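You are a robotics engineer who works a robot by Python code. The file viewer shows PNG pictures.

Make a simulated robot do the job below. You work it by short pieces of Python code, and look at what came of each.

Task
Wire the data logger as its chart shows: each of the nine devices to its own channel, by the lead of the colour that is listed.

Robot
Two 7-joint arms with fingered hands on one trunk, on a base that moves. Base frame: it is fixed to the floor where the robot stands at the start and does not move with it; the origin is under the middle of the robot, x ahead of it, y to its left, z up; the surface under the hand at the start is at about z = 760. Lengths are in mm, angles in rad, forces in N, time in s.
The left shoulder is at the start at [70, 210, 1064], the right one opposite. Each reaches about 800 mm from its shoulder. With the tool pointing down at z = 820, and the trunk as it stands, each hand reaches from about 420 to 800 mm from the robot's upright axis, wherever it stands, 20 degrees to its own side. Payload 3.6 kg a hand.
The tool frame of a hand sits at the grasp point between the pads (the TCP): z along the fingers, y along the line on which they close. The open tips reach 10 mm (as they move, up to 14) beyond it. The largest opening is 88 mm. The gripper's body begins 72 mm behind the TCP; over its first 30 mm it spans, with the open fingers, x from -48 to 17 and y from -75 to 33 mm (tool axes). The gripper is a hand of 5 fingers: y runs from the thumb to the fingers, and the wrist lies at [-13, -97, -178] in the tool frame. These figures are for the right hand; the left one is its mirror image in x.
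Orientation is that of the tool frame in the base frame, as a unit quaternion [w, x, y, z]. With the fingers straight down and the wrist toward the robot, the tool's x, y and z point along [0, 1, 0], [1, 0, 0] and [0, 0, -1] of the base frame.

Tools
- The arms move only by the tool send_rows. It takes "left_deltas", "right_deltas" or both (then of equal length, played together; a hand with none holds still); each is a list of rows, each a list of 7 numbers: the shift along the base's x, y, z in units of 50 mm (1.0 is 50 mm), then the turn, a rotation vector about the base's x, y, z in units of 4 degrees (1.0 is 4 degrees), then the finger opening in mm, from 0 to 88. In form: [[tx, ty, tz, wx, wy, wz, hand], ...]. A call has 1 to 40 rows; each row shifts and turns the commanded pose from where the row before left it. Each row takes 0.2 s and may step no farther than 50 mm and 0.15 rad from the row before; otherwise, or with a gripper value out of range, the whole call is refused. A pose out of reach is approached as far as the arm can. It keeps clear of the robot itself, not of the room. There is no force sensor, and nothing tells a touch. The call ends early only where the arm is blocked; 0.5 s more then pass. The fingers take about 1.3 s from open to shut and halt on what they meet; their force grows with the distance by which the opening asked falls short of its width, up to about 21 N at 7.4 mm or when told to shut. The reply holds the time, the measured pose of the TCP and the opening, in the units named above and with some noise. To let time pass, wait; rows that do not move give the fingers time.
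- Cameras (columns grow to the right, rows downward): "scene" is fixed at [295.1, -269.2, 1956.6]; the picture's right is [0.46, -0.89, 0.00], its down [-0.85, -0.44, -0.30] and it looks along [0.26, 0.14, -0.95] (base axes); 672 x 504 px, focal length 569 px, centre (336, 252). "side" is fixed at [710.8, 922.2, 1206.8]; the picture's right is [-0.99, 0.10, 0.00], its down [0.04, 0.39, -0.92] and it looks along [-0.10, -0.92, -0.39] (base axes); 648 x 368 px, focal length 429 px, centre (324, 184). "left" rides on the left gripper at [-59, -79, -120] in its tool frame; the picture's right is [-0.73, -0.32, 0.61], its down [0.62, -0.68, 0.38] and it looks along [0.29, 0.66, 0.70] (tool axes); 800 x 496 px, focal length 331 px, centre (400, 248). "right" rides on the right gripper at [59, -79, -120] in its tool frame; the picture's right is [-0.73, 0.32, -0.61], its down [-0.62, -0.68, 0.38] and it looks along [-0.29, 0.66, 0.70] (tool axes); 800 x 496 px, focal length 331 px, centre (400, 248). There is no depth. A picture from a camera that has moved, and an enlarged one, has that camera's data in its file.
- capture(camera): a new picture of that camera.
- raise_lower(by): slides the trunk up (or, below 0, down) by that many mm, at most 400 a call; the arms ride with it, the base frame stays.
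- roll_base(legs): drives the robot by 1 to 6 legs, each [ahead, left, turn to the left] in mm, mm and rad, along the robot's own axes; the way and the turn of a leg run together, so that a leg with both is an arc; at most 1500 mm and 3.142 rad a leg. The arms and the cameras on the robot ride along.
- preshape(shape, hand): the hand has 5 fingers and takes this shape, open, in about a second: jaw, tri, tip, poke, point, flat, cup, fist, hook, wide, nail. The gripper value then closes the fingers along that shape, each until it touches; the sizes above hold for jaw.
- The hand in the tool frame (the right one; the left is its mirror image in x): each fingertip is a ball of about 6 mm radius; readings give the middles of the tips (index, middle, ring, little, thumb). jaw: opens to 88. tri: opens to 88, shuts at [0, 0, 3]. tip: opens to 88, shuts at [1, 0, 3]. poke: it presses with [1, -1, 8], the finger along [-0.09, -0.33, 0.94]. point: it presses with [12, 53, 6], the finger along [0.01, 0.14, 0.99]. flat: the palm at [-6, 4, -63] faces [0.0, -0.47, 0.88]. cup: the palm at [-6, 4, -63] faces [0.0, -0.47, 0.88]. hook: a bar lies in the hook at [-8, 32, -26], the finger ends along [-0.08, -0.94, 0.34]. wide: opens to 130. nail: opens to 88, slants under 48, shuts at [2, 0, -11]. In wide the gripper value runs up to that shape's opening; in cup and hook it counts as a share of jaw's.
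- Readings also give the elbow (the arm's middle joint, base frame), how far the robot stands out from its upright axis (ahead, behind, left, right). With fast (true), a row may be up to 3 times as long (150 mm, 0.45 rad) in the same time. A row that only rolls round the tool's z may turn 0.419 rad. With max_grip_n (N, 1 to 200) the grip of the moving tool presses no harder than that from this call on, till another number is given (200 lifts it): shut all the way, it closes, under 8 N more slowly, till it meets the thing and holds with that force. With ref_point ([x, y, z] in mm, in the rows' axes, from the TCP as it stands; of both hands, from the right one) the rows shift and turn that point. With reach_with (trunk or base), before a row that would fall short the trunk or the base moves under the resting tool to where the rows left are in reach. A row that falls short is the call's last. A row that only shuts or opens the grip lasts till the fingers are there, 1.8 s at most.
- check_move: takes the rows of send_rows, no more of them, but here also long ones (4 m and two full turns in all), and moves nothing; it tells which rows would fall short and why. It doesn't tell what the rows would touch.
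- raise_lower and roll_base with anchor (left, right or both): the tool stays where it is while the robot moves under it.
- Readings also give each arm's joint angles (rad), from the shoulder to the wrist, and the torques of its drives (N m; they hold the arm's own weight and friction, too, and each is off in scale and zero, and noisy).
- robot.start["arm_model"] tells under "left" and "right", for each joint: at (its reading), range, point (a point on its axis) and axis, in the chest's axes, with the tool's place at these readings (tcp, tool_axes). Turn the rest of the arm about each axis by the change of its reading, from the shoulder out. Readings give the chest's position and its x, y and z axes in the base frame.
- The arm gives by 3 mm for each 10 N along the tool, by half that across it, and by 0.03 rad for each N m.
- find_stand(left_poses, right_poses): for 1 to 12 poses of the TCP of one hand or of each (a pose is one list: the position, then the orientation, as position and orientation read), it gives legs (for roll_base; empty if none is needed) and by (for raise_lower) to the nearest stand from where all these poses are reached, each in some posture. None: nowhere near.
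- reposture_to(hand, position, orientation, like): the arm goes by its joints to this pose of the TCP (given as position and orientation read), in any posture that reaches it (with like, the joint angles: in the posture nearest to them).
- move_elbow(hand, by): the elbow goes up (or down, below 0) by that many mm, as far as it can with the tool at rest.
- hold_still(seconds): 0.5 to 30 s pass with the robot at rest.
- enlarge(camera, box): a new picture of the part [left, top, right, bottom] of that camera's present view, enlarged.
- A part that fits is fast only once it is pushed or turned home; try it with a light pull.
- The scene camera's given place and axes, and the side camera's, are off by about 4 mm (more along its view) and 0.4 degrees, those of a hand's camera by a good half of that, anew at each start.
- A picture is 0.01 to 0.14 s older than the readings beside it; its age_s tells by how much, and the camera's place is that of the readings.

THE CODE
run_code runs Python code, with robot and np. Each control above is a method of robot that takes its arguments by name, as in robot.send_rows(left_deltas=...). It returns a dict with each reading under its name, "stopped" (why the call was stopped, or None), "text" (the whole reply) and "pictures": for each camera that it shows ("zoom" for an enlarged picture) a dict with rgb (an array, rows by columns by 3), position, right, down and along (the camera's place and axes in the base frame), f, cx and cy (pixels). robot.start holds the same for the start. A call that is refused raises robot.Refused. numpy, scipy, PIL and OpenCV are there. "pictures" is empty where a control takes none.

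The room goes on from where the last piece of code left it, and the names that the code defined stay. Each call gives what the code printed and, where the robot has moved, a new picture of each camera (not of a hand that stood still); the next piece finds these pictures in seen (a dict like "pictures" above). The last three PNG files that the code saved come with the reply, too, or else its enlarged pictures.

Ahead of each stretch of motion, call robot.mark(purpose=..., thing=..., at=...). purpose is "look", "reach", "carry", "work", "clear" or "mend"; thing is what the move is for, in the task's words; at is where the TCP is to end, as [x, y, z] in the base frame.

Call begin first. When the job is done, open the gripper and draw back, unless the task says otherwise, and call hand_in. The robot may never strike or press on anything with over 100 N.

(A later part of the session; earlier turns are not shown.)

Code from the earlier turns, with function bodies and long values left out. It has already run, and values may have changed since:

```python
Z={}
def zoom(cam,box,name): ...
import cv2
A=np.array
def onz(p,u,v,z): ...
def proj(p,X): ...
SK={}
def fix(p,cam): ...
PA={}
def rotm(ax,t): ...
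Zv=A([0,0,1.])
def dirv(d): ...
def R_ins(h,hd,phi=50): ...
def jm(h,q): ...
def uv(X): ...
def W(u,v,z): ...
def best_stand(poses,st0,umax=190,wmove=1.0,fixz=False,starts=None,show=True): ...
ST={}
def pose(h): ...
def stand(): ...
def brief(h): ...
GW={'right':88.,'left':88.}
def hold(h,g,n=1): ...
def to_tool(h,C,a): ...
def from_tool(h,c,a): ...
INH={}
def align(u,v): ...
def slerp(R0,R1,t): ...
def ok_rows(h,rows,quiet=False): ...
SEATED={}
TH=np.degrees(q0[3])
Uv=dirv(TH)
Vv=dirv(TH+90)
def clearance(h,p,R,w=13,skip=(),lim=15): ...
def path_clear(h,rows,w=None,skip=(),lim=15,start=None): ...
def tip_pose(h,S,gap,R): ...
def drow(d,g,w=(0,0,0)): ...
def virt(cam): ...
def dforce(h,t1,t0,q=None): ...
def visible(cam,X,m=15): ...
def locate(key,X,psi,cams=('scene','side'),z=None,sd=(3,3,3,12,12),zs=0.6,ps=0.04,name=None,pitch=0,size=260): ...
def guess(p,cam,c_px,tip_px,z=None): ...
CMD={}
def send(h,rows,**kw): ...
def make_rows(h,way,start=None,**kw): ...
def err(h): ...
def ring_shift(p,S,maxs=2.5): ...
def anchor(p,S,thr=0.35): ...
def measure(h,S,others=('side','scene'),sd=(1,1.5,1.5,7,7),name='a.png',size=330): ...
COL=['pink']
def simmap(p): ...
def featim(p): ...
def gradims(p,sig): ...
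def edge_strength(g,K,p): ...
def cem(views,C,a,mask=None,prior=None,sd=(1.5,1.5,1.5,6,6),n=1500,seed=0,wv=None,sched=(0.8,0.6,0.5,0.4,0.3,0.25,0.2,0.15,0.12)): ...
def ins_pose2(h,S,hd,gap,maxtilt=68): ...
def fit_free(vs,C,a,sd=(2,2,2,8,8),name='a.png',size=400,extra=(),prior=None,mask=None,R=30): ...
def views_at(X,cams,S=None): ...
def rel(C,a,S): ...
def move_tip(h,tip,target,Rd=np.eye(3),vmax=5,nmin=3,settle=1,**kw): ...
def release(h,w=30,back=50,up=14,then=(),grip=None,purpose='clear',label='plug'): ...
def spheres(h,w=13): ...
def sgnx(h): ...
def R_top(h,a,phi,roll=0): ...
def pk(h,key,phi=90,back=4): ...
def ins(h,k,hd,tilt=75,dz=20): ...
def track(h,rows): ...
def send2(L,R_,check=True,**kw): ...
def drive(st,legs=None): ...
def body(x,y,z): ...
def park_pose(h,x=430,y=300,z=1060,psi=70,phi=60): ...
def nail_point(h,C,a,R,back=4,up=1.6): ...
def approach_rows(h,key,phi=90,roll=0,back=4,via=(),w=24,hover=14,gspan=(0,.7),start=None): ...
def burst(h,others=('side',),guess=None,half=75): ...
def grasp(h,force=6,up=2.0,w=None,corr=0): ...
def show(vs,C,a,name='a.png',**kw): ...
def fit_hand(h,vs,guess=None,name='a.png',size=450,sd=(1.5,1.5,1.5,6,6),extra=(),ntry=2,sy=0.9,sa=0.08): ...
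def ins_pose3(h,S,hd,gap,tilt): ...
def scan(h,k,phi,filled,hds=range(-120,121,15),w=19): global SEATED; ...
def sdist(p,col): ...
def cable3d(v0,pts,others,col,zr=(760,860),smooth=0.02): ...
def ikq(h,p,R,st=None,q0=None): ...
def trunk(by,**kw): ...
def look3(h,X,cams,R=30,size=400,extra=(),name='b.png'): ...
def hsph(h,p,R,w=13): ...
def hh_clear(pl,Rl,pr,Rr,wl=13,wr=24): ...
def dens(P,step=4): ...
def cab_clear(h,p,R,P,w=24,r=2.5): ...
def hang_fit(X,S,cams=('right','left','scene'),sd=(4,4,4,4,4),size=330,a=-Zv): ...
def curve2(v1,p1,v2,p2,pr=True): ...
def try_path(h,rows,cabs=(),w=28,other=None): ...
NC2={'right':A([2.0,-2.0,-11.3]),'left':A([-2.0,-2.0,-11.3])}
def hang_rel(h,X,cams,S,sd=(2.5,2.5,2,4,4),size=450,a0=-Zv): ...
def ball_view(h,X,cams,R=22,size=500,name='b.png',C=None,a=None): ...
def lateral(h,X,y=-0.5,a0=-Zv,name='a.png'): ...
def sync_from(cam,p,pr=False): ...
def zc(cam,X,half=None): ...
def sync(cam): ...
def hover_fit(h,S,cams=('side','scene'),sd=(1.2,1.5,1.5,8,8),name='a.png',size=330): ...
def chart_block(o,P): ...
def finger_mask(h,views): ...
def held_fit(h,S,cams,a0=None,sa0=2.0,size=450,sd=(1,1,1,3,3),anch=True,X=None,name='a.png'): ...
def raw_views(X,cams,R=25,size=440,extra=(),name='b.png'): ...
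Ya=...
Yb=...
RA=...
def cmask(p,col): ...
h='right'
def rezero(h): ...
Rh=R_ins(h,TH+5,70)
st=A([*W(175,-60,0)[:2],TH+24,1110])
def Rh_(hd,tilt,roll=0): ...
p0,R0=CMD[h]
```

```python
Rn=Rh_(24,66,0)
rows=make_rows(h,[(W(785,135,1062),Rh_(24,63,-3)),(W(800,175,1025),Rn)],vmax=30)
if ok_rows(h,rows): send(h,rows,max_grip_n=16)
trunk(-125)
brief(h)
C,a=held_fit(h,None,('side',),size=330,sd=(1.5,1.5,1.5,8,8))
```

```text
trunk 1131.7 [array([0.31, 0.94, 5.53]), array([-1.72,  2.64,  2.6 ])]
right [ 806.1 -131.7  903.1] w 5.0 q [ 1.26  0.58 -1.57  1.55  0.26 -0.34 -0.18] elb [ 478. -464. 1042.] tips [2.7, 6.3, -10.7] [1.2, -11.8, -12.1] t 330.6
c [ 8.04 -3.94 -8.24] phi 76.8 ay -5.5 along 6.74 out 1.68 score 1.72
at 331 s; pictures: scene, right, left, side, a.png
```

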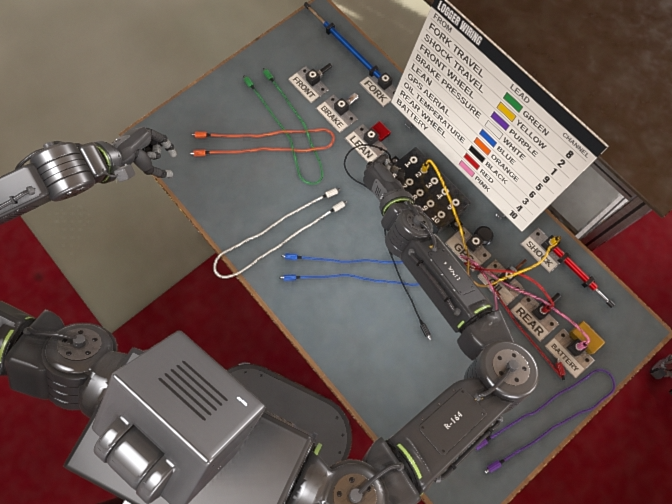

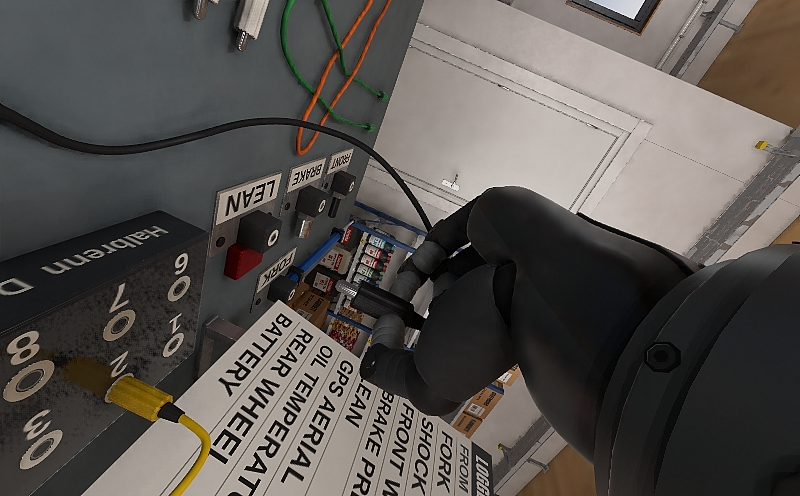

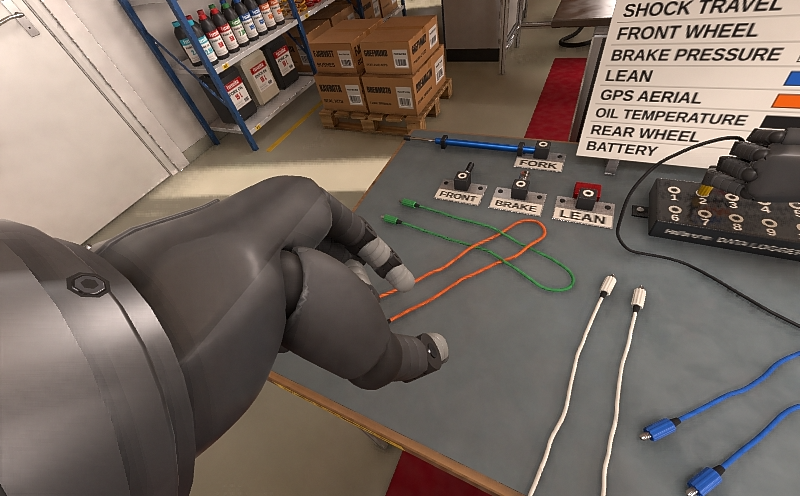

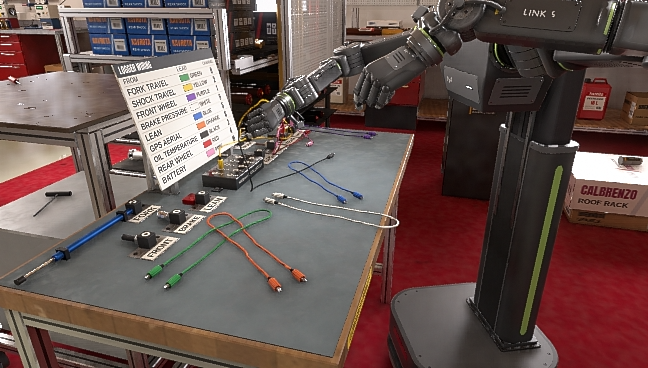

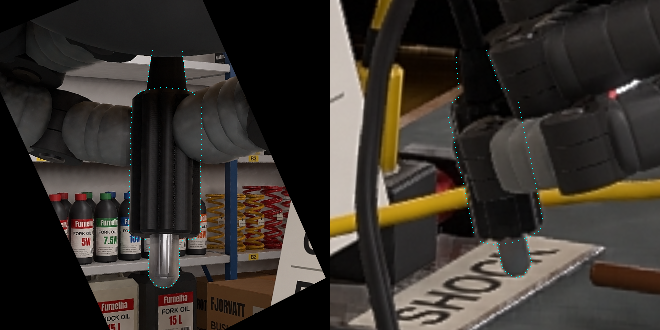

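```python
S=SK['3'];rezero(h)
def R_hold(h,hd,tilt):
    """hand heading hd (table), plug upright sideways; hand tilt limited"""
    c,a=INH[h];sg=np.sign(a[0]*sgnx(h));ph=np.degrees(np.arctan2(abs(a[0]),a[2]));R=R_ins(h,TH+hd,sg*min(ph,tilt))
    f=dirv(TH+hd);ax=R@a;l=np.cross(Zv,f);return rotm(f,-np.arcsin(ax@l)*0.7)@R
Ri=R_hold(h,27,70);print('plug axis',uv(Ri@INH[h][1]*57))
Ph=tip_pose(h,S,5,Ri)
way=[(tip_pose(h,S-Uv*75+Vv*20,38,Ri),slerp(CMD[h][1],Ri,.8)),(tip_pose(h,S-Uv*42,11,Ri),Ri),(tip_pose(h,S-Uv*15,6,Ri),Ri),(Ph,Ri)]
rows=make_rows(h,way,vmax=17)+hold(h,0,2)
print(len(rows),path_clear(h,rows),clearance(h,Ph-Zv*15,Ri,19));try_path(h,rows,[Ya,Yb,RA],w=13)
if ok_rows(h,rows): send(h,rows)
def ins_fit(h,S,cams=('side','scene'),size=400,sd=(1.2,1.2,1.2,6,6),name='a.png',own_anchor=True):
    """plug in hand from own camera (+others); socket offset taken from the ring in each view"""
    C0,a0=from_tool(h,*INH[h]);X=(C0+S)/2+Zv*3
    q=zc(h,X,half=85);o,s_=ring_shift(q,S,3.5);good=own_anchor and s_>0.3
    print('own ring',uv(o),round(s_,2),end=';')
    vo=views_at(X,[c for c in cams],S)
    off=o if good else np.zeros(3)
    if good: q=dict(q,position=q['position']-o)
    p,R=pose(h);keep=ST[h+'_position'];ST[h+'_position']=(p-off).tolist()
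    vs=[q]+vo;F=A(ST[h+'_fingertips']);M=(F[0]+F[4])/2;Mw=p-off+R@M;y=R[:,1];m=finger_mask(h,vs);C0,a0=from_tool(h,*INH[h])
    def pr(Cs,As):
        d=Mw-Cs;d=d-(d*As).sum(1)[:,None]*As;return (d@y/1.0)**2+(As@y/0.06)**2
    C,a,sc=fit_free(vs,C0,a0,sd=sd,size=size,extra=[S],mask=m,prior=pr,name=name)
    c,at=to_tool(h,C,a);INH[h]=(c,at);n=A([-at[2]*np.sign(at[0]),0,abs(at[0])]);ST[h+'_position']=keep
    print('c',np.round(c,2),'phi',round(np.degrees(np.arctan2(at[0]*sgnx(h),at[2])),1),'ay',round(np.degrees(at[1]),1),'along',round((c-M)@at,2),'out',round((c-M)@n,2),'score',round(sc,2))
    return rel(C,a,S),a
d,a=ins_fit(h,S,cams=('side','left'));print(err(h))
```

```text
sync right [0. 0. 0.] [0. 0. 0.]
plug axis [ -5.2  -4.5 -56.6]
13 {'plug2': (8.1, 1, 10)} {'logger': (11.7, 17), 'plug2': (4.2, 0)}
cables [(-7.0, 21), (32.1, 26), (12.3, 26)] hands 355.6 {'plug2': (8.1, 1, 10)}
own ring [-0.9  0.6  0.2] 0.27;  ring side [ 1.   0.9 -0.8] 0.11;  ring left [ 0.9 -1.3  1.9] 0.76;
c [ 6.83 -3.77 -7.28] phi 74.3 ay -9.7 along 5.01 out 2.65 score 1.86
tip-socket [ 2.31 -2.39  5.31] tilt [-1.4 -7.3]
(array([-1.  , -1.84, -0.58]), array([-0.06,  0.29, -0.46]))
at 334 s; pictures: scene, right, side, a.png
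```

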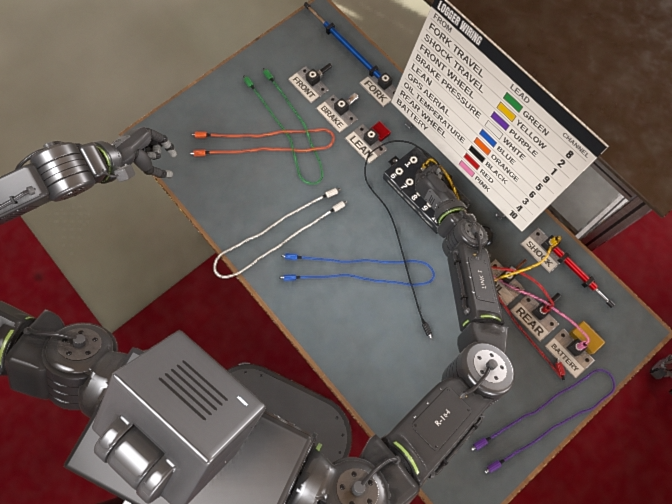

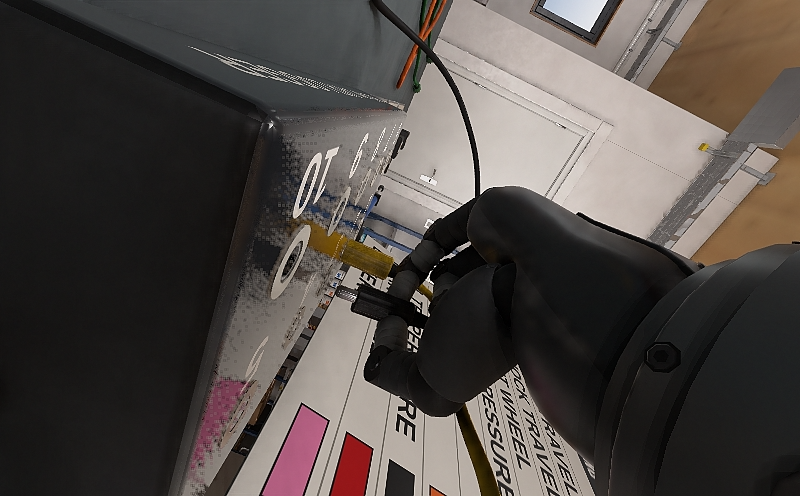

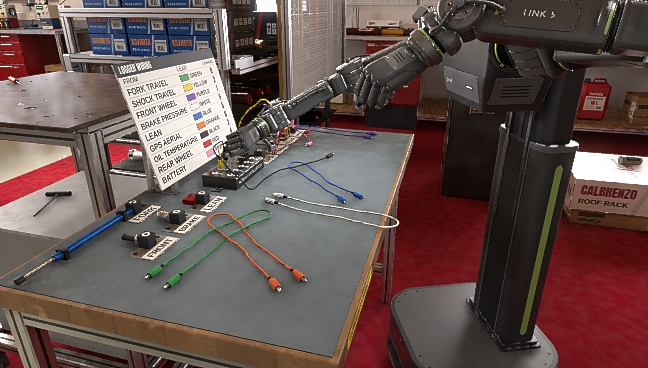

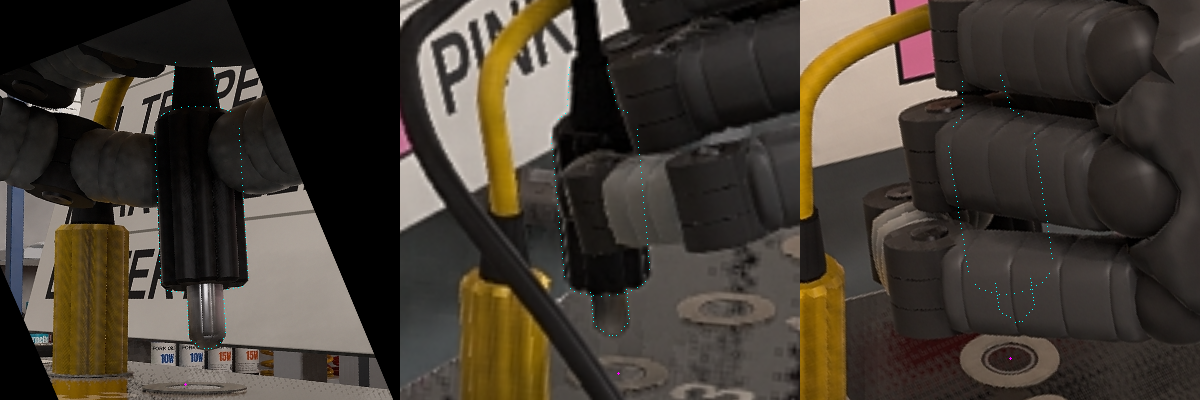

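```python
C,a=from_tool(h,*INH[h]);tip=C+22*a
Rd=slerp(np.eye(3),align(a,-Zv),0.55)
tgt=tip-Uv*1.7+Vv*1.0-Zv*3.3
newp=tgt+Rd@(pose(h)[0]-tip);print(clearance(h,newp-Zv*12,Rd@pose(h)[1],13,lim=20))
move_tip(h,tip,tgt,Rd,settle=2)
ring=[S+7.7*dirv(t) for t in range(0,360,30)]+[S]
def ring_x(q,S,rs=np.arange(-5,5.01,.1)):
    """sideways shift of the pictured ring, from its two ends"""
    v=S-q['position'];v/=np.linalg.norm(v);e=np.cross(v,Zv);e/=np.linalg.norm(e);w=np.cross(e,v)
    g=cv2.GaussianBlur(q['rgb'].min(2).astype(np.float32),(0,0),0.7);ws=np.arange(-3,3.01,.15)
    O=(rs[:,None,None]*e+ws[None,:,None]*w).reshape(-1,3)
    def sm(x):
        U_=proj(q,S+O[:,None]+A(x)[None,:,None]*e).astype(np.float32);return cv2.remap(g,U_[...,0],U_[...,1],cv2.INTER_LINEAR).mean(1)
    sc=np.tanh((sm([6.4,6.9,7.3])-sm([8.2,8.6]))/30)+np.tanh((sm([-6.4,-6.9,-7.3])-sm([-8.2,-8.6]))/30)+0.5*np.tanh((sm([4.5,5.5,-4.5,-5.5])-sm([-1.5,0,1.5]))/30)
    wt=np.exp((sc-sc.max())/0.05);return (O*wt[:,None]).sum(0)/wt.sum(),sc.max()
vs=raw_views(S+Zv*10,('right','side'),R=18,size=540,extra=ring);print(err(h))
for q in vs: o,s_=ring_x(q,S);print(q['cam'],uv(o),round(s_,2))
```

```text
{'table': (4.8, 27), 'logger': (9.7, 18), 'plug2': (9.0, 1)}
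(array([-0.74, -1.58, -0.8 ]), array([-0.14,  0.18, -0.26]))
right [-0.8  0.5  1.2] 1.42
side [3.1 1.5 0.6] 1.02
at 335 s; pictures: scene, right, side, b.png
```

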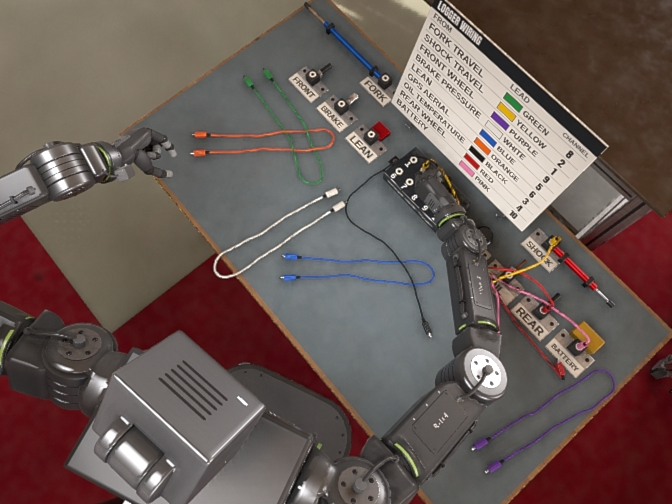

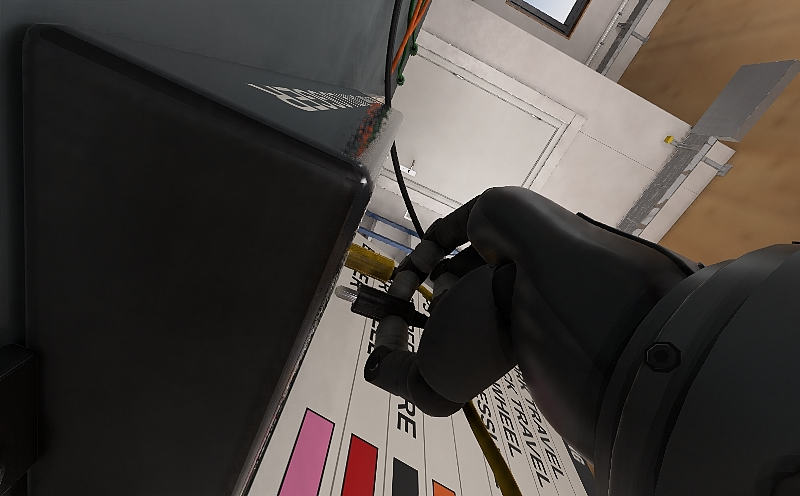

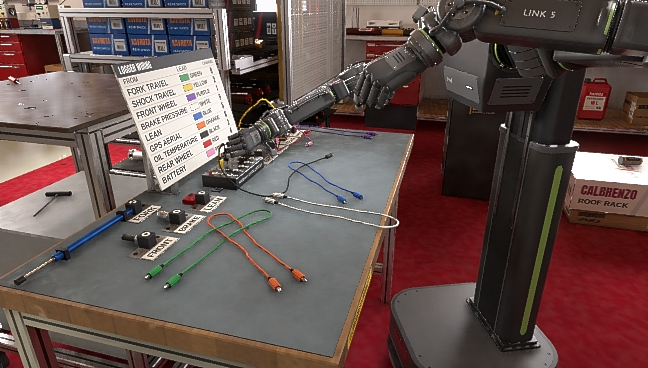

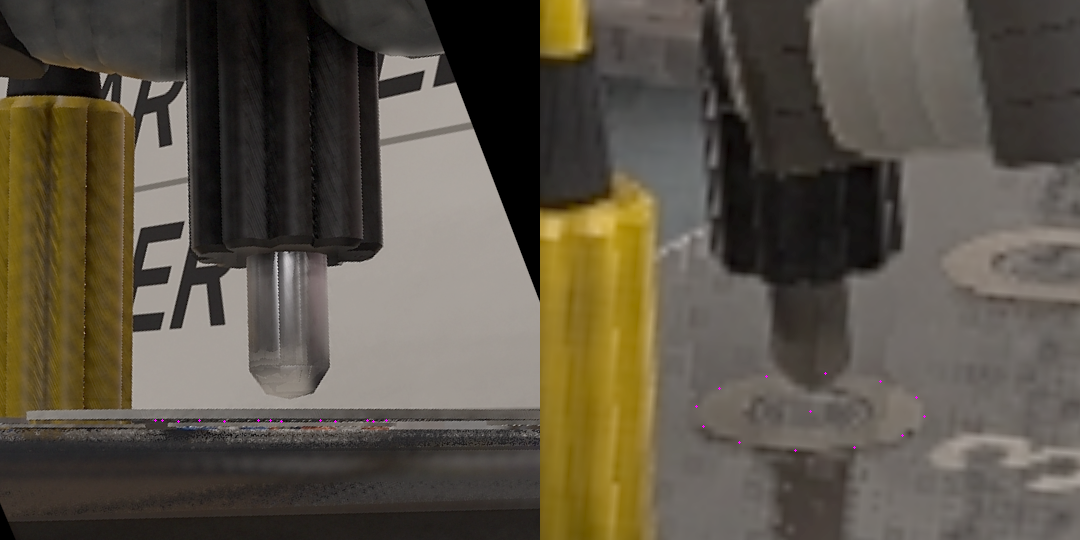

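```python
def to_crop(p,C,Q,R,size):
    v=C-p['position'];v/=np.linalg.norm(v); up=A([0,0,1.]) if abs(v[2])<0.85 else A([1.,0,0])
    ey=np.cross(up,v);ey/=np.linalg.norm(ey);ex=np.cross(v,ey); s=size/(2*R)
    d=Q-p['position']; Q=p['position']+d*((C-p['position'])@v)/(d@v); return np.round([size/2-(Q-C)@ey*s,size/2-(Q-C)@ex*s],1),ey
q=vs[0];Y=SK['2']+Zv*13;v_=Y-q['position'];e=np.cross(v_,Zv);e/=np.linalg.norm(e)
print(to_crop(q,S+Zv*10,Y+e*6.45,18,540),to_crop(q,S+Zv*10,Y+Zv*13,18,540)[0],'right dir',uv(e*100),np.linalg.norm(v_),np.linalg.norm(S-q['position']),uv(q['position']))
```

```text
(array([121.9, 260.1]), array([-0.58239834,  0.81290355,  0.        ])) [42.3 98. ] right dir [ 89.4 -44.8   0. ] 175.24610815206208 145.0715842841254 [809.4  -8.4 792.5]
at 335 s; pictures: none, as the robot has not moved
```

```python
t0=ST[h+'_joint torques']
send(h,[drow(-Zv*1.7-Uv*.1,0)]*3+hold(h,0,2),max_grip_n=19)
print('dF',dforce(h,ST[h+'_joint torques'],t0))
vs=raw_views(S+Zv*16,('right','side','left'),R=25,size=440,extra=ring+[S+Zv*26]);print(err(h))
```

```text
dF [-2.1 -0.4  3.3]
(array([-0.8 , -0.93,  0.73]), array([-0.05,  0.18, -0.3 ]))
at 336 s; pictures: scene, right, side, b.png
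```

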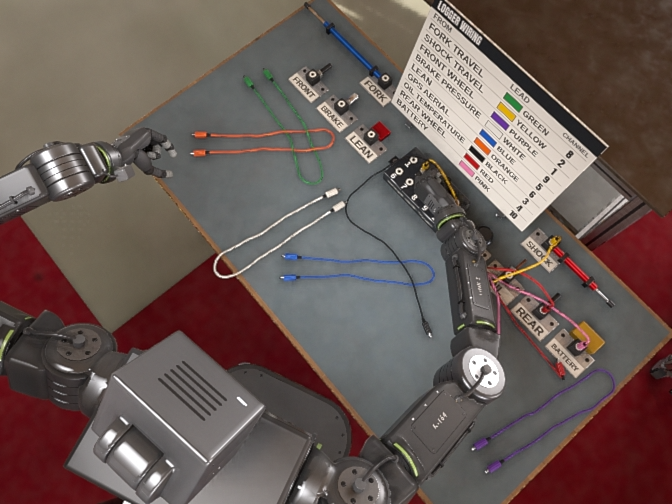

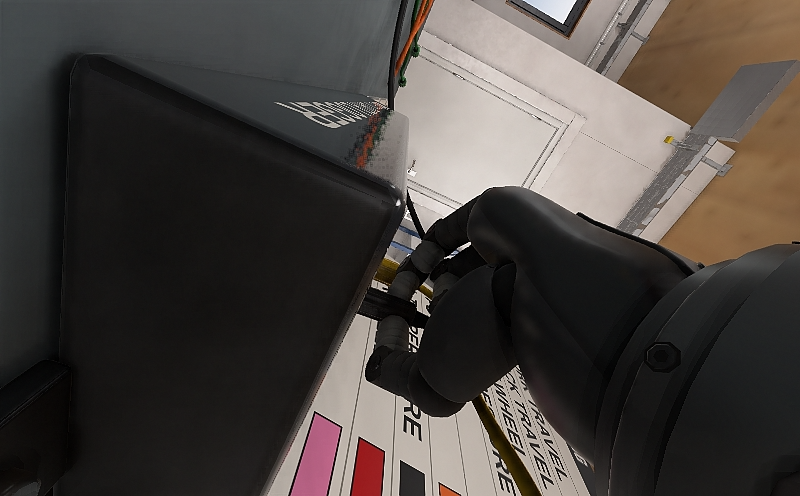

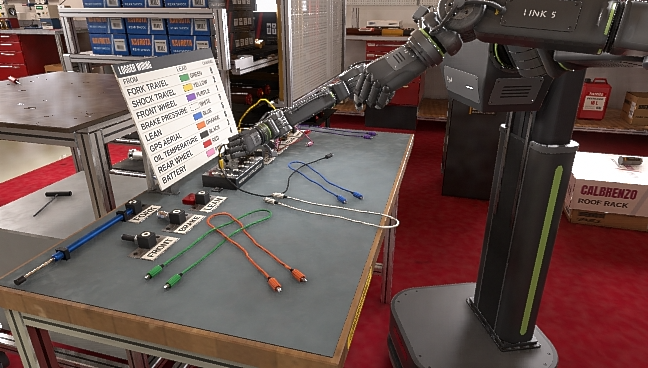

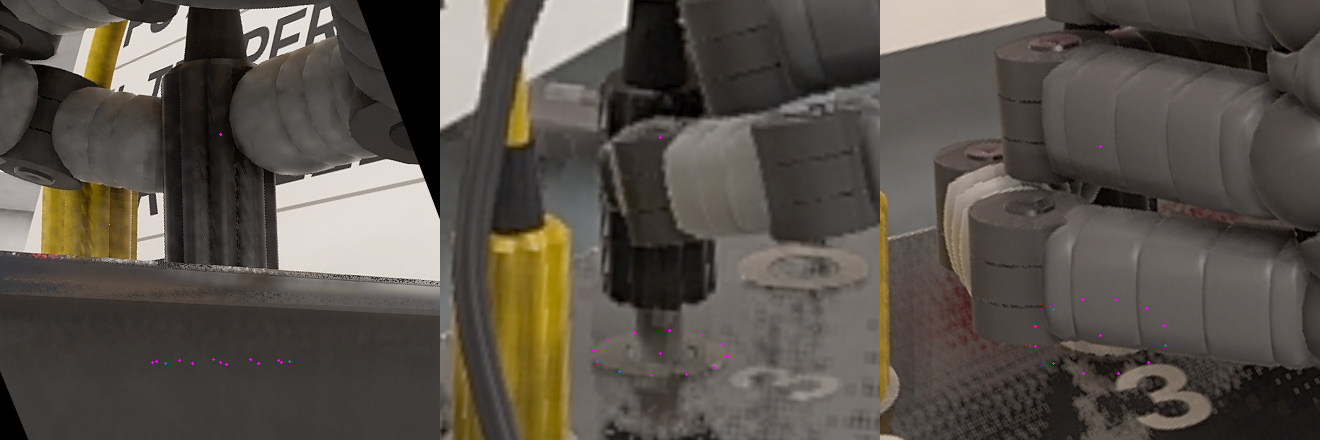

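```python
def push(h,dz,side=1.5,pitch=0,lat=(0,0),force=20,n=4):
    p0,R0=CMD[h];th=-R0[:,1]*[1,1,0];th/=np.linalg.norm(th);f=R0[:,2]*[1,1,0];f/=np.linalg.norm(f);ax=np.cross(Zv,f)
    Rd=rotm(ax,np.radians(pitch));piv=p0+R0@NC2[h];p1=piv+Rd@(p0-piv)-Zv*dz+th*side+Uv*lat[0]+Vv*lat[1]
    t0=ST[h+'_joint torques']
    send(h,[drow((p1-p0)/n,0,ax*np.radians(pitch)/n)]*n+hold(h,0,2),max_grip_n=force);print('dF',dforce(h,ST[h+'_joint torques'],t0),err(h)[0])
robot.mark(purpose='work',thing='black plug into channel 3',at=(pose(h)[0]-Zv*7).tolist())
push(h,10,side=2.3,pitch=2.5)
vs=raw_views(S+Zv*16,('right','side'),R=25,size=440,extra=ring+[S+Zv*26]);print(err(h),ST[h+'_fingertips'][0],ST[h+'_fingertips'][4])
```

```text
dF [-3.4 -1.6  6.6] [0.09 1.72 3.25]
(array([-1.42,  1.97,  2.3 ]), array([ 0.06,  0.41, -0.12])) [2.9, 7.0, -9.9] [-0.5, -12.5, -12.5]
at 338 s; pictures: scene, right, side, b.png
```

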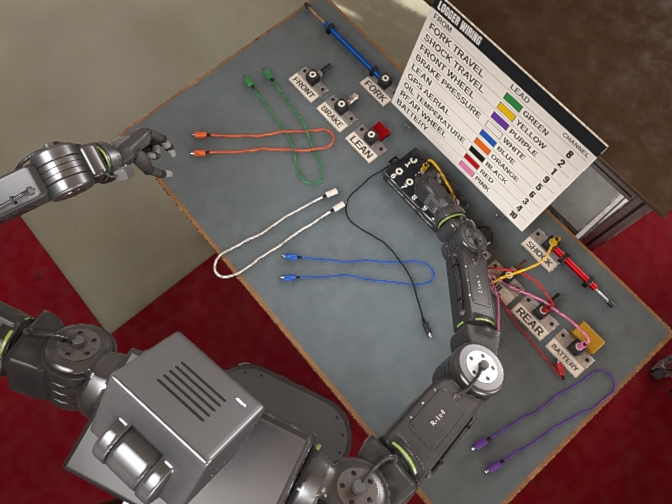

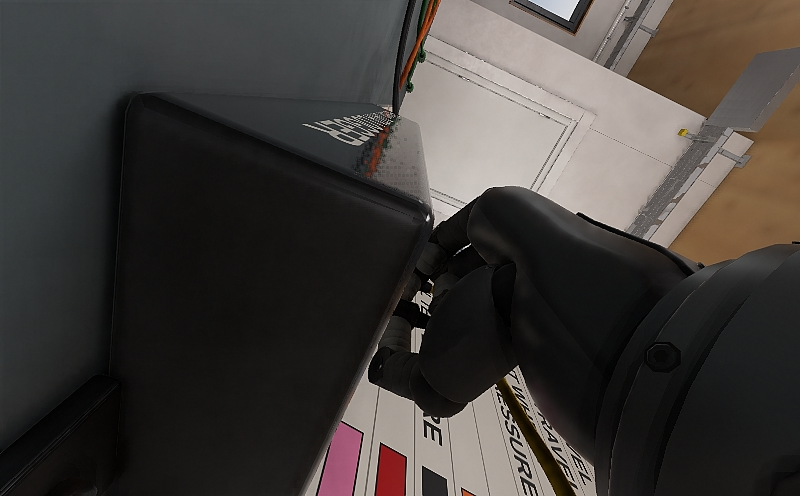

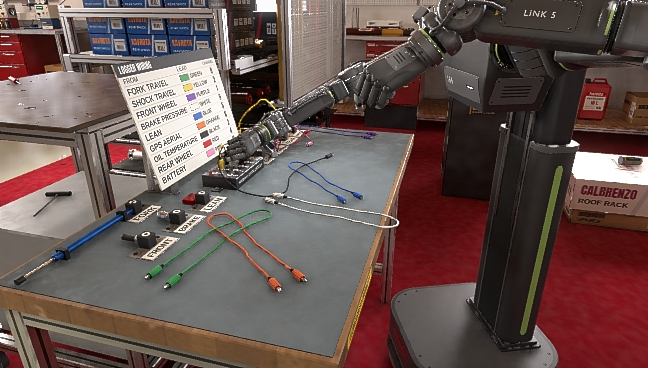

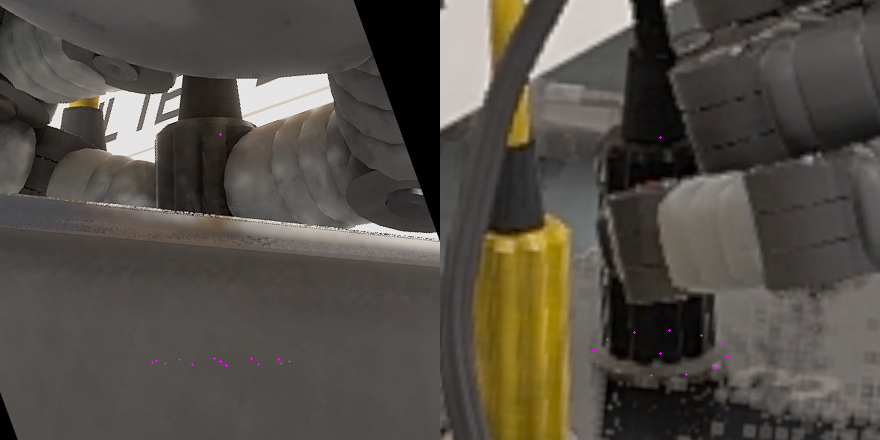

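```python
SEATED['3']='black'
p0,R0=CMD[h];pm=pose(h)[0];f=dirv(TH+27)
Rq=R_ins(h,TH+15,55)
way=[(pm-f*22+Zv*4,R0),(pm-f*60+Zv*18,R0),(W(770,50,890),slerp(R0,Rq,.4)),(W(700,-120,960),Rq),(W(690,-250,975),Rq)]
GW[h]=21
rows=[drow(pm-p0,0),drow([0,0,0],21)]+make_rows(h,way,start=(pm,R0),grip=24,vmax=32,gspan=(.5,.9))
robot.mark(purpose='clear',thing='black plug in channel 3',at=way[-1][0].tolist())
print(len(rows),path_clear(h,rows[2:],start=(pm,R0)))
if ok_rows(h,rows): send(h,rows);GW[h]=24
vs=raw_views(S+Zv*14,('side','left','scene'),extra=[S,S+Zv*26],size=330)
zoom('scene',[380,140,620,400],'s1')
```

```text
20 {'table': (11.4, 27, 0), 'logger': (11.0, 18, 0), 'plug3': (4.8, 17, 0)}
at 343 s; pictures: scene, right, side, b.png, s1.png
```

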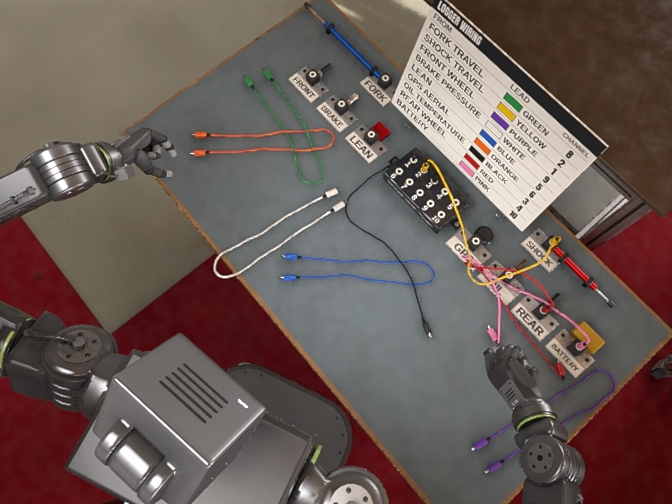

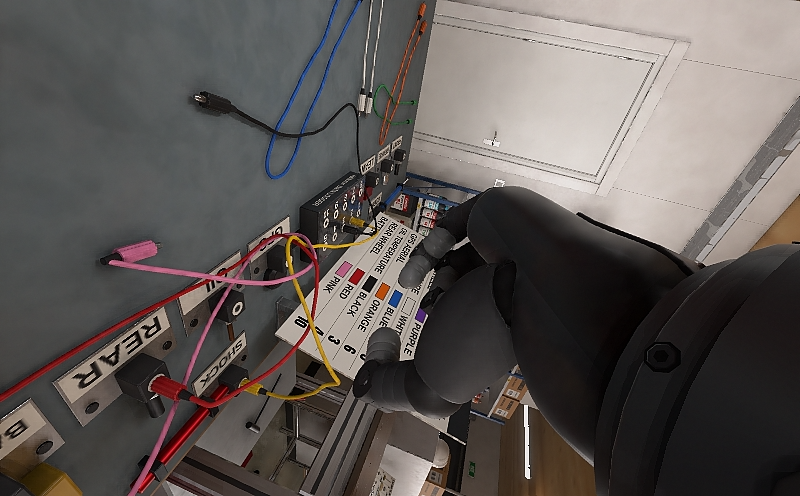

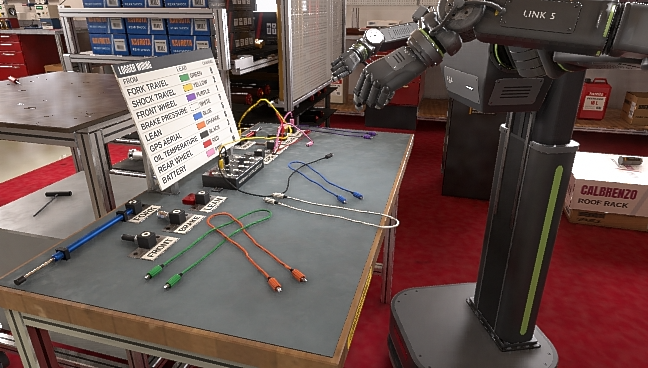

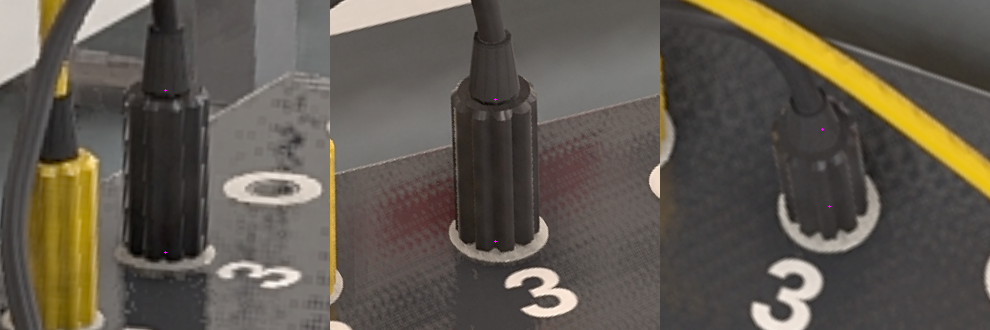

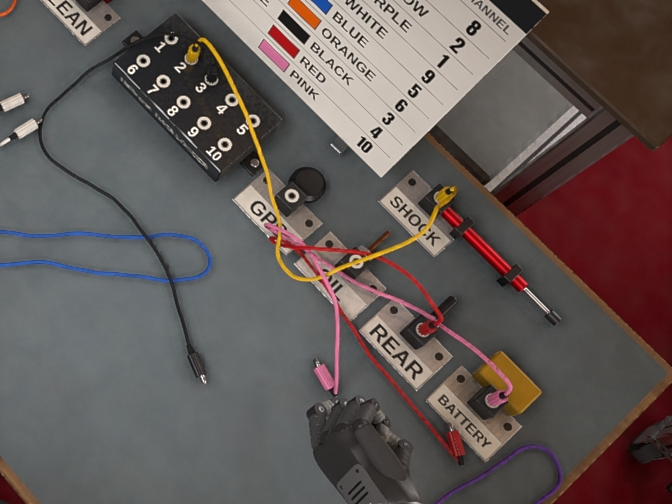

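```python
zoom('scene',[515,335,610,405],'s1')
zoom('scene',[455,300,535,360],'s2')
p=virt('side');u0,v0=proj(p,W(770,-260,770))
zoom('side',[int(u0-54),int(v0-31),int(u0+54),int(v0+31)],'d1')
```

```text
at 343 s; pictures: s1.png, s2.png, d1.png
```

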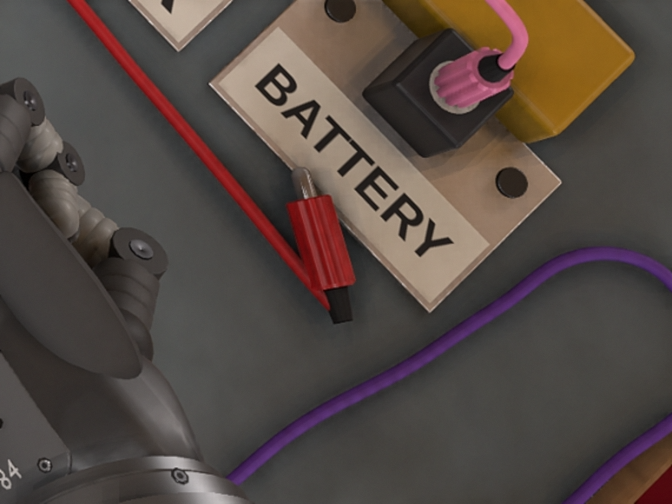

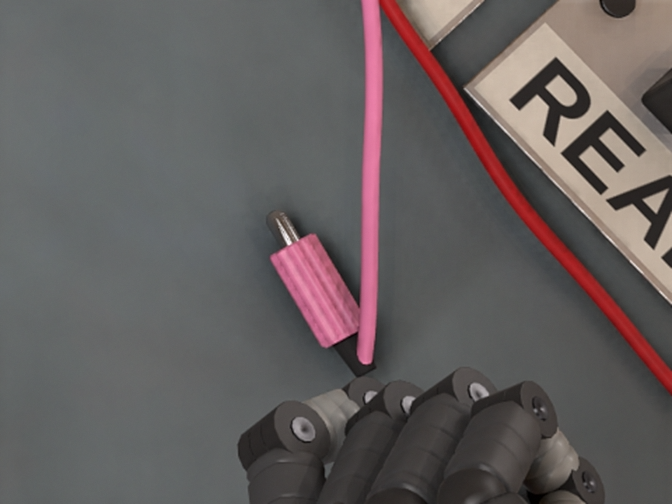

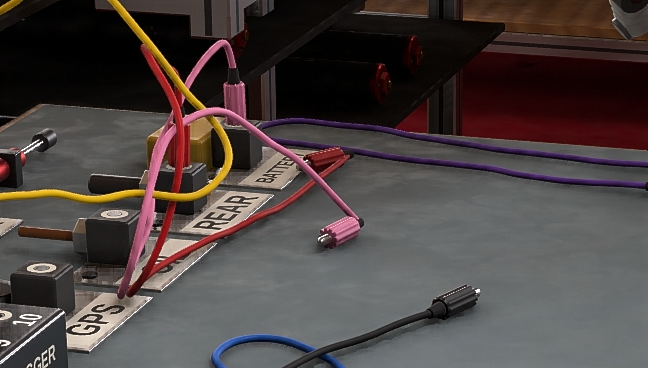

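```python
X,psi=guess(Z['s1'],'scene',(321,240),(301,170));COL[0]='red';kR=('red',1)
im=locate(kR,X,psi,cams=('scene','side'),name='a.png',sd=(1.5,1.5,1,5,5),size=330,ps=0.08)
s1=fix(Z['s1'],'scene');RC=A([onz(s1,u_,v_,761.7) for u_,v_ in[(335,312),(300,273),(250,212),(200,152),(140,80),(80,5)]]);print([uv(x).tolist() for x in RC])
for st0 in([*W(180,-200,0)[:2],TH,1130],):
    st,Q=best_stand([pk(h,kR,65,6)],stand(),umax=195,wmove=1,starts=[A(st0)],fixz=True)
    st,Q=best_stand([pk(h,kR,65,6),ins(h,'4',27,68)],stand(),umax=195,wmove=1,starts=[A(st0)],fixz=True)
print(clearance(h,*pk(h,kR,65,6)[1:],24,lim=25))
```

```text
('red', 1) uv [ 805.3 -354.7  765.1] psi(table) 59.4 pitch -0.2 score 1.98 211 0.05
[[795.1, -371.7, 761.7], [795.6, -357.5, 761.7], [797.5, -335.9, 761.7], [799.2, -314.4, 761.7], [801.2, -288.4, 761.7], [803.9, -261.4, 761.7]]
stand [ 121. -110.   -0. 1131.] uv [153.6 -57.4] rel 22 cost 0.01
   right [-0.04  1.22 -0.3   1.57  0.61 -0.65  1.52] margin 0.77 elbow z 1012
stand [ 141. -172.    7. 1130.] uv [ 195.  -107.7] rel 29 cost 0.4
   right [-0.46  0.79  0.38  1.86  0.45 -0.92  1.27] margin 0.49 elbow z 928
   right [ 1.02  0.66 -1.41  1.16 -0.08  0.12 -0.05] margin 1.06 elbow z 995
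{'table': (0.8, 0), 'BATTERY': (18.5, 1)}
at 343 s; pictures: a.png
```

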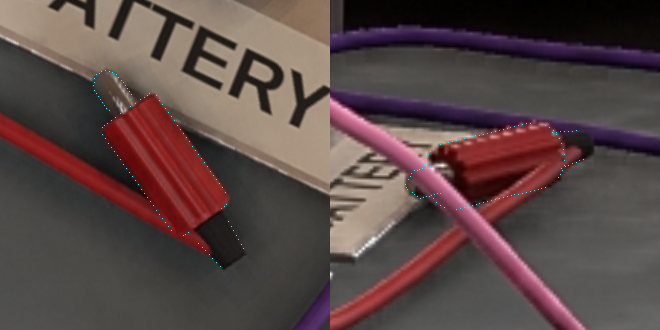

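```python
C,a=PA[kR];a=a*[1,1,0];a/=np.linalg.norm(a)
Rs=R_top(h,a,68)
IDX=A([2.0,18.4,-11.2]);Ws=W(809.5,-321,766.8)
Gs=Ws-Rs@IDX
print(clearance(h,Gs,Rs,24,lim=25))
R0=CMD[h][1]
rows=make_rows(h,[(W(745,-305,890),slerp(R0,Rs,.65)),(Gs+Zv*45,Rs),(Gs+Zv*13,Rs)],grip=24)+hold(h,24)
robot.mark(purpose='reach',thing='red lead, to brush it off its plug',at=Gs.tolist())
print(len(rows),path_clear(h,rows))
if ok_rows(h,rows): send(h,rows);GW[h]=24
rezero(h);brief(h)
vs=raw_views(W(803,-330,770),('right','side','scene'),R=45,size=400,extra=[Ws,Ws-Zv*7.8,*RC])
```

```text
{'table': (1.0, 0), 'BATTERY': (11.9, 2), 'plugBATTERY': (19.3, 2)}
25 {}
sync right [ 2.37  1.43 -1.61] [ 0.15 -0.08  0.14]
right [ 623.8 -583.2  769. ] w 24.6 q [-1.09  2.54 -0.34  1.83  2.86  0.62  0.72] elb [ 451. -504. 1215.] tips [2.1, 18.2, -10.8] [1.9, -19.0, -11.4] t 348.9
at 349 s; pictures: scene, right, side, b.png
```

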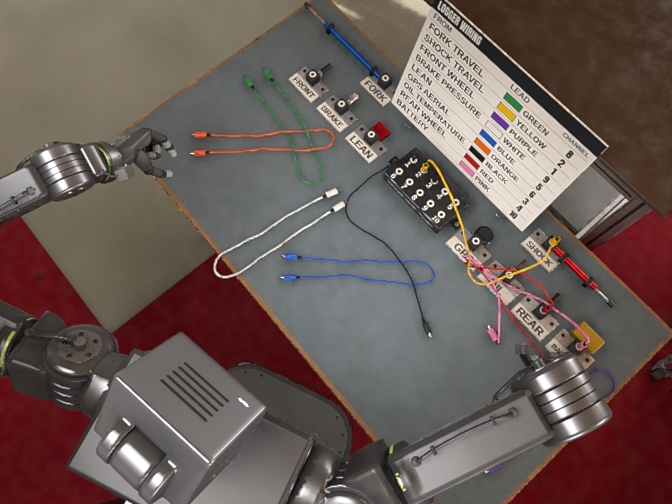

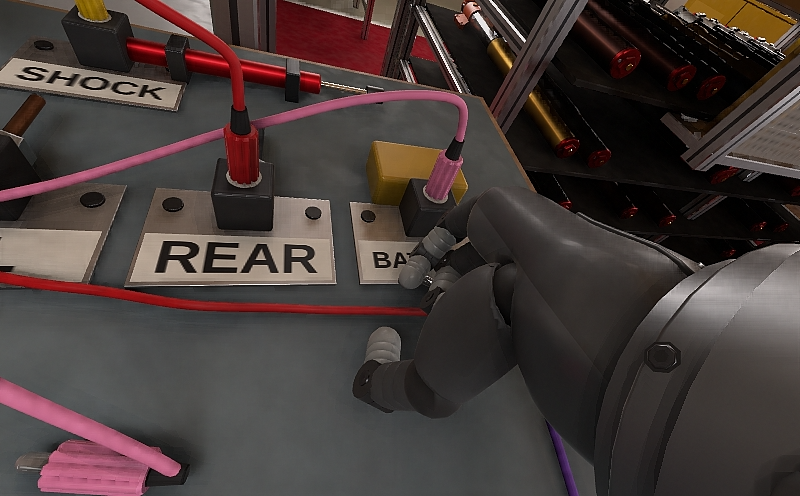

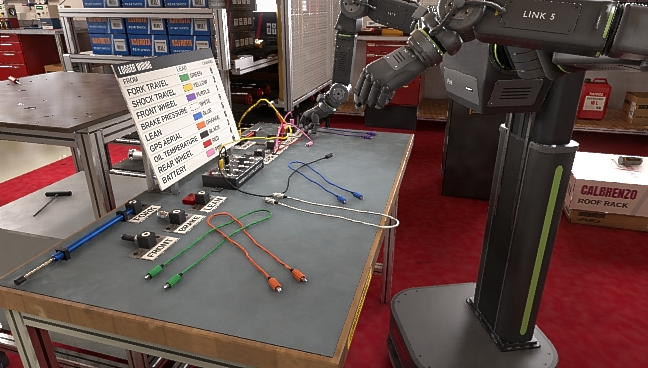

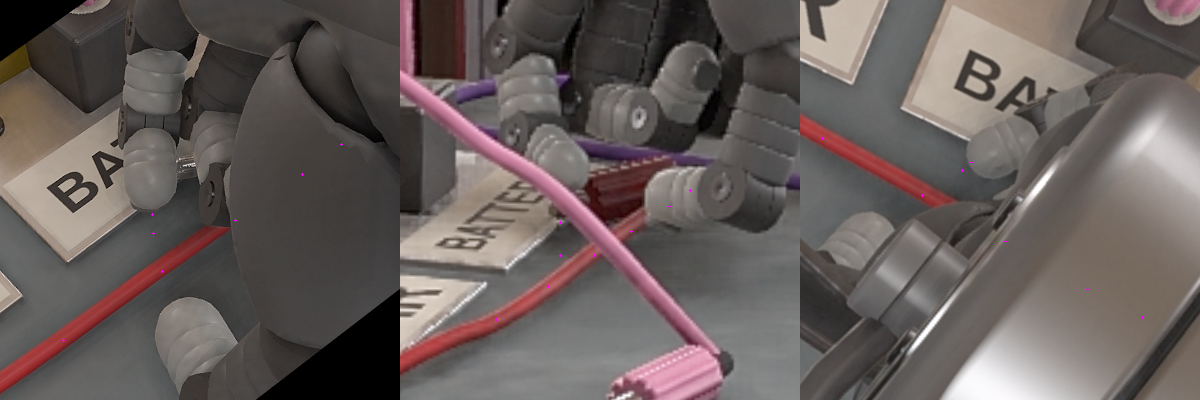

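```python
Rs2=R_top(h,a,76);g=lambda X,R:X-R@IDX
Wd=W(808.5,-320,766.3);We=W(755,-324,766.3)
Rp_=R_top(h,dirv(TH+54),66)
Cn=C+W(-3,3,0)-W(0,0,0)
Gh=nail_point(h,Cn,dirv(TH+54),Rp_,6)+Zv*17
rows=make_rows(h,[(g(Wd,Rs2),Rs2)],vmax=7,nmin=3)+make_rows(h,[(g(We,Rs2),Rs2)],start=(g(Wd,Rs2),Rs2),vmax=13)
rows+=make_rows(h,[(g(We+Zv*16+Uv*6,Rs2),Rs2),(Gh+Zv*4-Uv*6,slerp(Rs2,Rp_,.8)),(Gh,Rp_)],start=(g(We,Rs2),Rs2),vmax=18)+hold(h,24)
robot.mark(purpose='work',thing='red lead, brushed off its plug',at=g(We,Rs2).tolist())
print(len(rows),path_clear(h,rows))
if ok_rows(h,rows):
    send(h,rows);rezero(h);brief(h)
    vs=raw_views(W(795,-350,768),('right','side','scene'),R=45,size=400)
```

```text
20 {'table': (0.4, 0, 4), 'BATTERY': (11.3, 2, 3)}
right hand would fall short: row 2, 3 (row 2: joint 2, 5 at its end (1 is at the shoulder); short by 3.0 mm and 0.035 rad; another posture of the arm reaches the last pose; with reach_with the robot looks for a place from which the rows are in reach)
right fingertips at the last pose, as now bent (base frame): [[619.0, -644.0, 785.0], [591.0, -636.0, 807.0], [576.0, -642.0, 807.0], [567.0, -647.0, 809.0], [599.0, -612.0, 785.0]]
at 349 s; pictures: scene, side
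```

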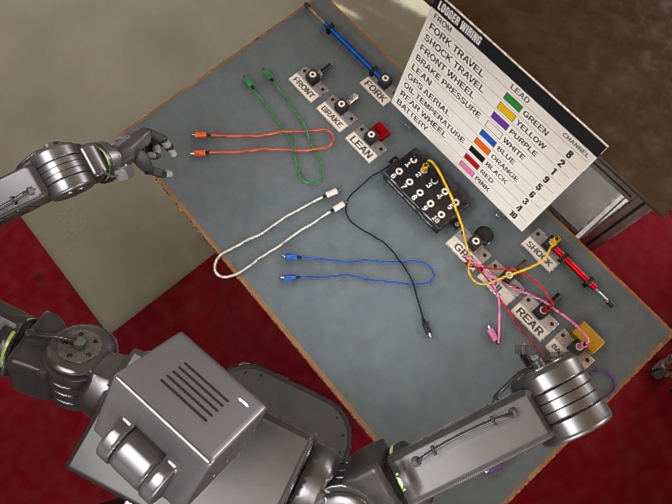

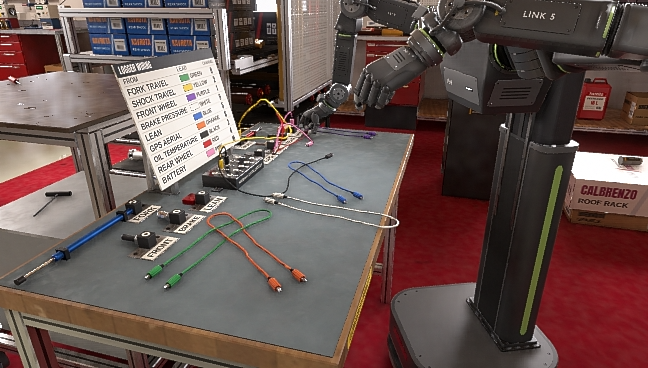

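```python
Wd=W(809.5,-308,766.4);We=W(748,-314,766.4);Rs2=Rs
Rp_=R_top(h,dirv(TH+57),66);Gh=nail_point(h,Cn,dirv(TH+57),Rp_,6)+Zv*17
rows=make_rows(h,[(g(Wd+Zv*7,Rs2),Rs2),(g(Wd,Rs2),Rs2)],vmax=8,nmin=3)+make_rows(h,[(g(We,Rs2),Rs2)],start=(g(Wd,Rs2),Rs2),vmax=13)
rows+=make_rows(h,[(g(We+Zv*16+Uv*6,Rs2),Rs2),(Gh+Zv*4-Uv*6,slerp(Rs2,Rp_,.8)),(Gh,Rp_)],start=(g(We,Rs2),Rs2),vmax=18)+hold(h,24)
robot.mark(purpose='work',thing='red lead, brushed off its plug',at=g(We,Rs2).tolist())
print(len(rows),path_clear(h,rows))
if ok_rows(h,rows):
    send(h,rows);rezero(h);brief(h)
    vs=raw_views(W(795,-350,768),('right','side','scene'),R=45,size=400)
```

```text
21 {'table': (0.5, 0, 4), 'BATTERY': (12.6, 2, 3)}
right hand would fall short: row 3 (row 3: joint 2, 5 at its end (1 is at the shoulder); short by 7.0 mm and 0.017 rad; another posture of the arm reaches the last pose; with reach_with the robot looks for a place from which the rows are in reach)
right fingertips at the last pose, as now bent (base frame): [[620.0, -643.0, 785.0], [591.0, -638.0, 807.0], [577.0, -644.0, 807.0], [568.0, -649.0, 809.0], [598.0, -613.0, 785.0]]
at 349 s; pictures: scene, side
```

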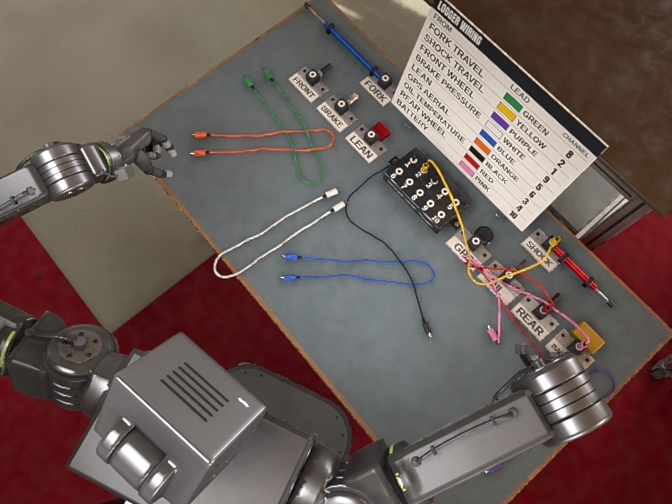

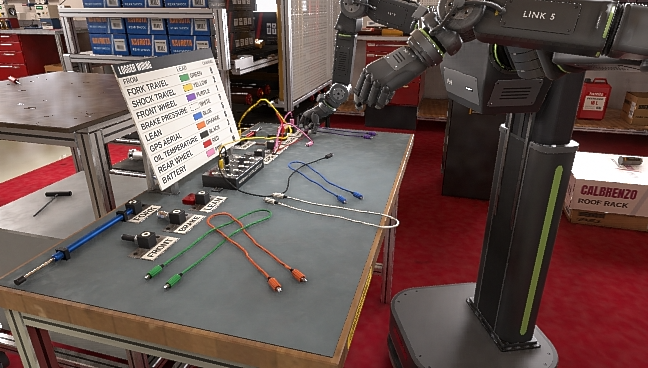

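```python
trunk(-45,anchor='right');rezero(h);brief(h)
Wd=W(809,-313,766.4);We=W(751,-319,766.4)
rows=make_rows(h,[(g(Wd+Zv*7,Rs2),Rs2),(g(Wd,Rs2),Rs2)],vmax=8,nmin=3)+make_rows(h,[(g(We,Rs2),Rs2)],start=(g(Wd,Rs2),Rs2),vmax=13)
rows+=make_rows(h,[(g(We+Zv*16+Uv*6,Rs2),Rs2),(Gh+Zv*4-Uv*6,slerp(Rs2,Rp_,.8)),(Gh,Rp_)],start=(g(We,Rs2),Rs2),vmax=18)+hold(h,24)
print(len(rows),path_clear(h,rows),err(h))
if ok_rows(h,rows):
    send(h,rows);rezero(h);brief(h)
    vs=raw_views(W(795,-350,768),('right','side','scene'),R=45,size=400)
```

```text
trunk 1086.3 [array([-0.29,  0.94,  0.93]), array([-2.07, -0.93,  1.71])]
sync right [ 2.31  1.4  -1.72] [ 0.14 -0.06  0.13]
right [ 624.  -582.7  769. ] w 24.6 q [-0.93  2.56 -0.41  1.91  2.86  0.56  0.7 ] elb [ 438. -500. 1207.] tips [2.1, 18.2, -10.8] [1.9, -19.0, -11.4] t 350.3
21 {'table': (0.5, 0, 4), 'BATTERY': (12.2, 2, 3)} (array([0., 0., 0.]), array([0.41, 0.13, 0.04]))
sync right [-2.01  1.65  2.5 ] [0.03 0.05 0.09]
right [ 609.5 -625.9  775.6] w 24.6 q [-0.84  2.38 -0.44  1.85  2.8   0.5   0.62] elb [ 400. -542. 1205.] tips [2.1, 18.2, -10.8] [1.9, -19.0, -11.4] t 355.0
at 355 s; pictures: scene, right, left, side, b.png
```

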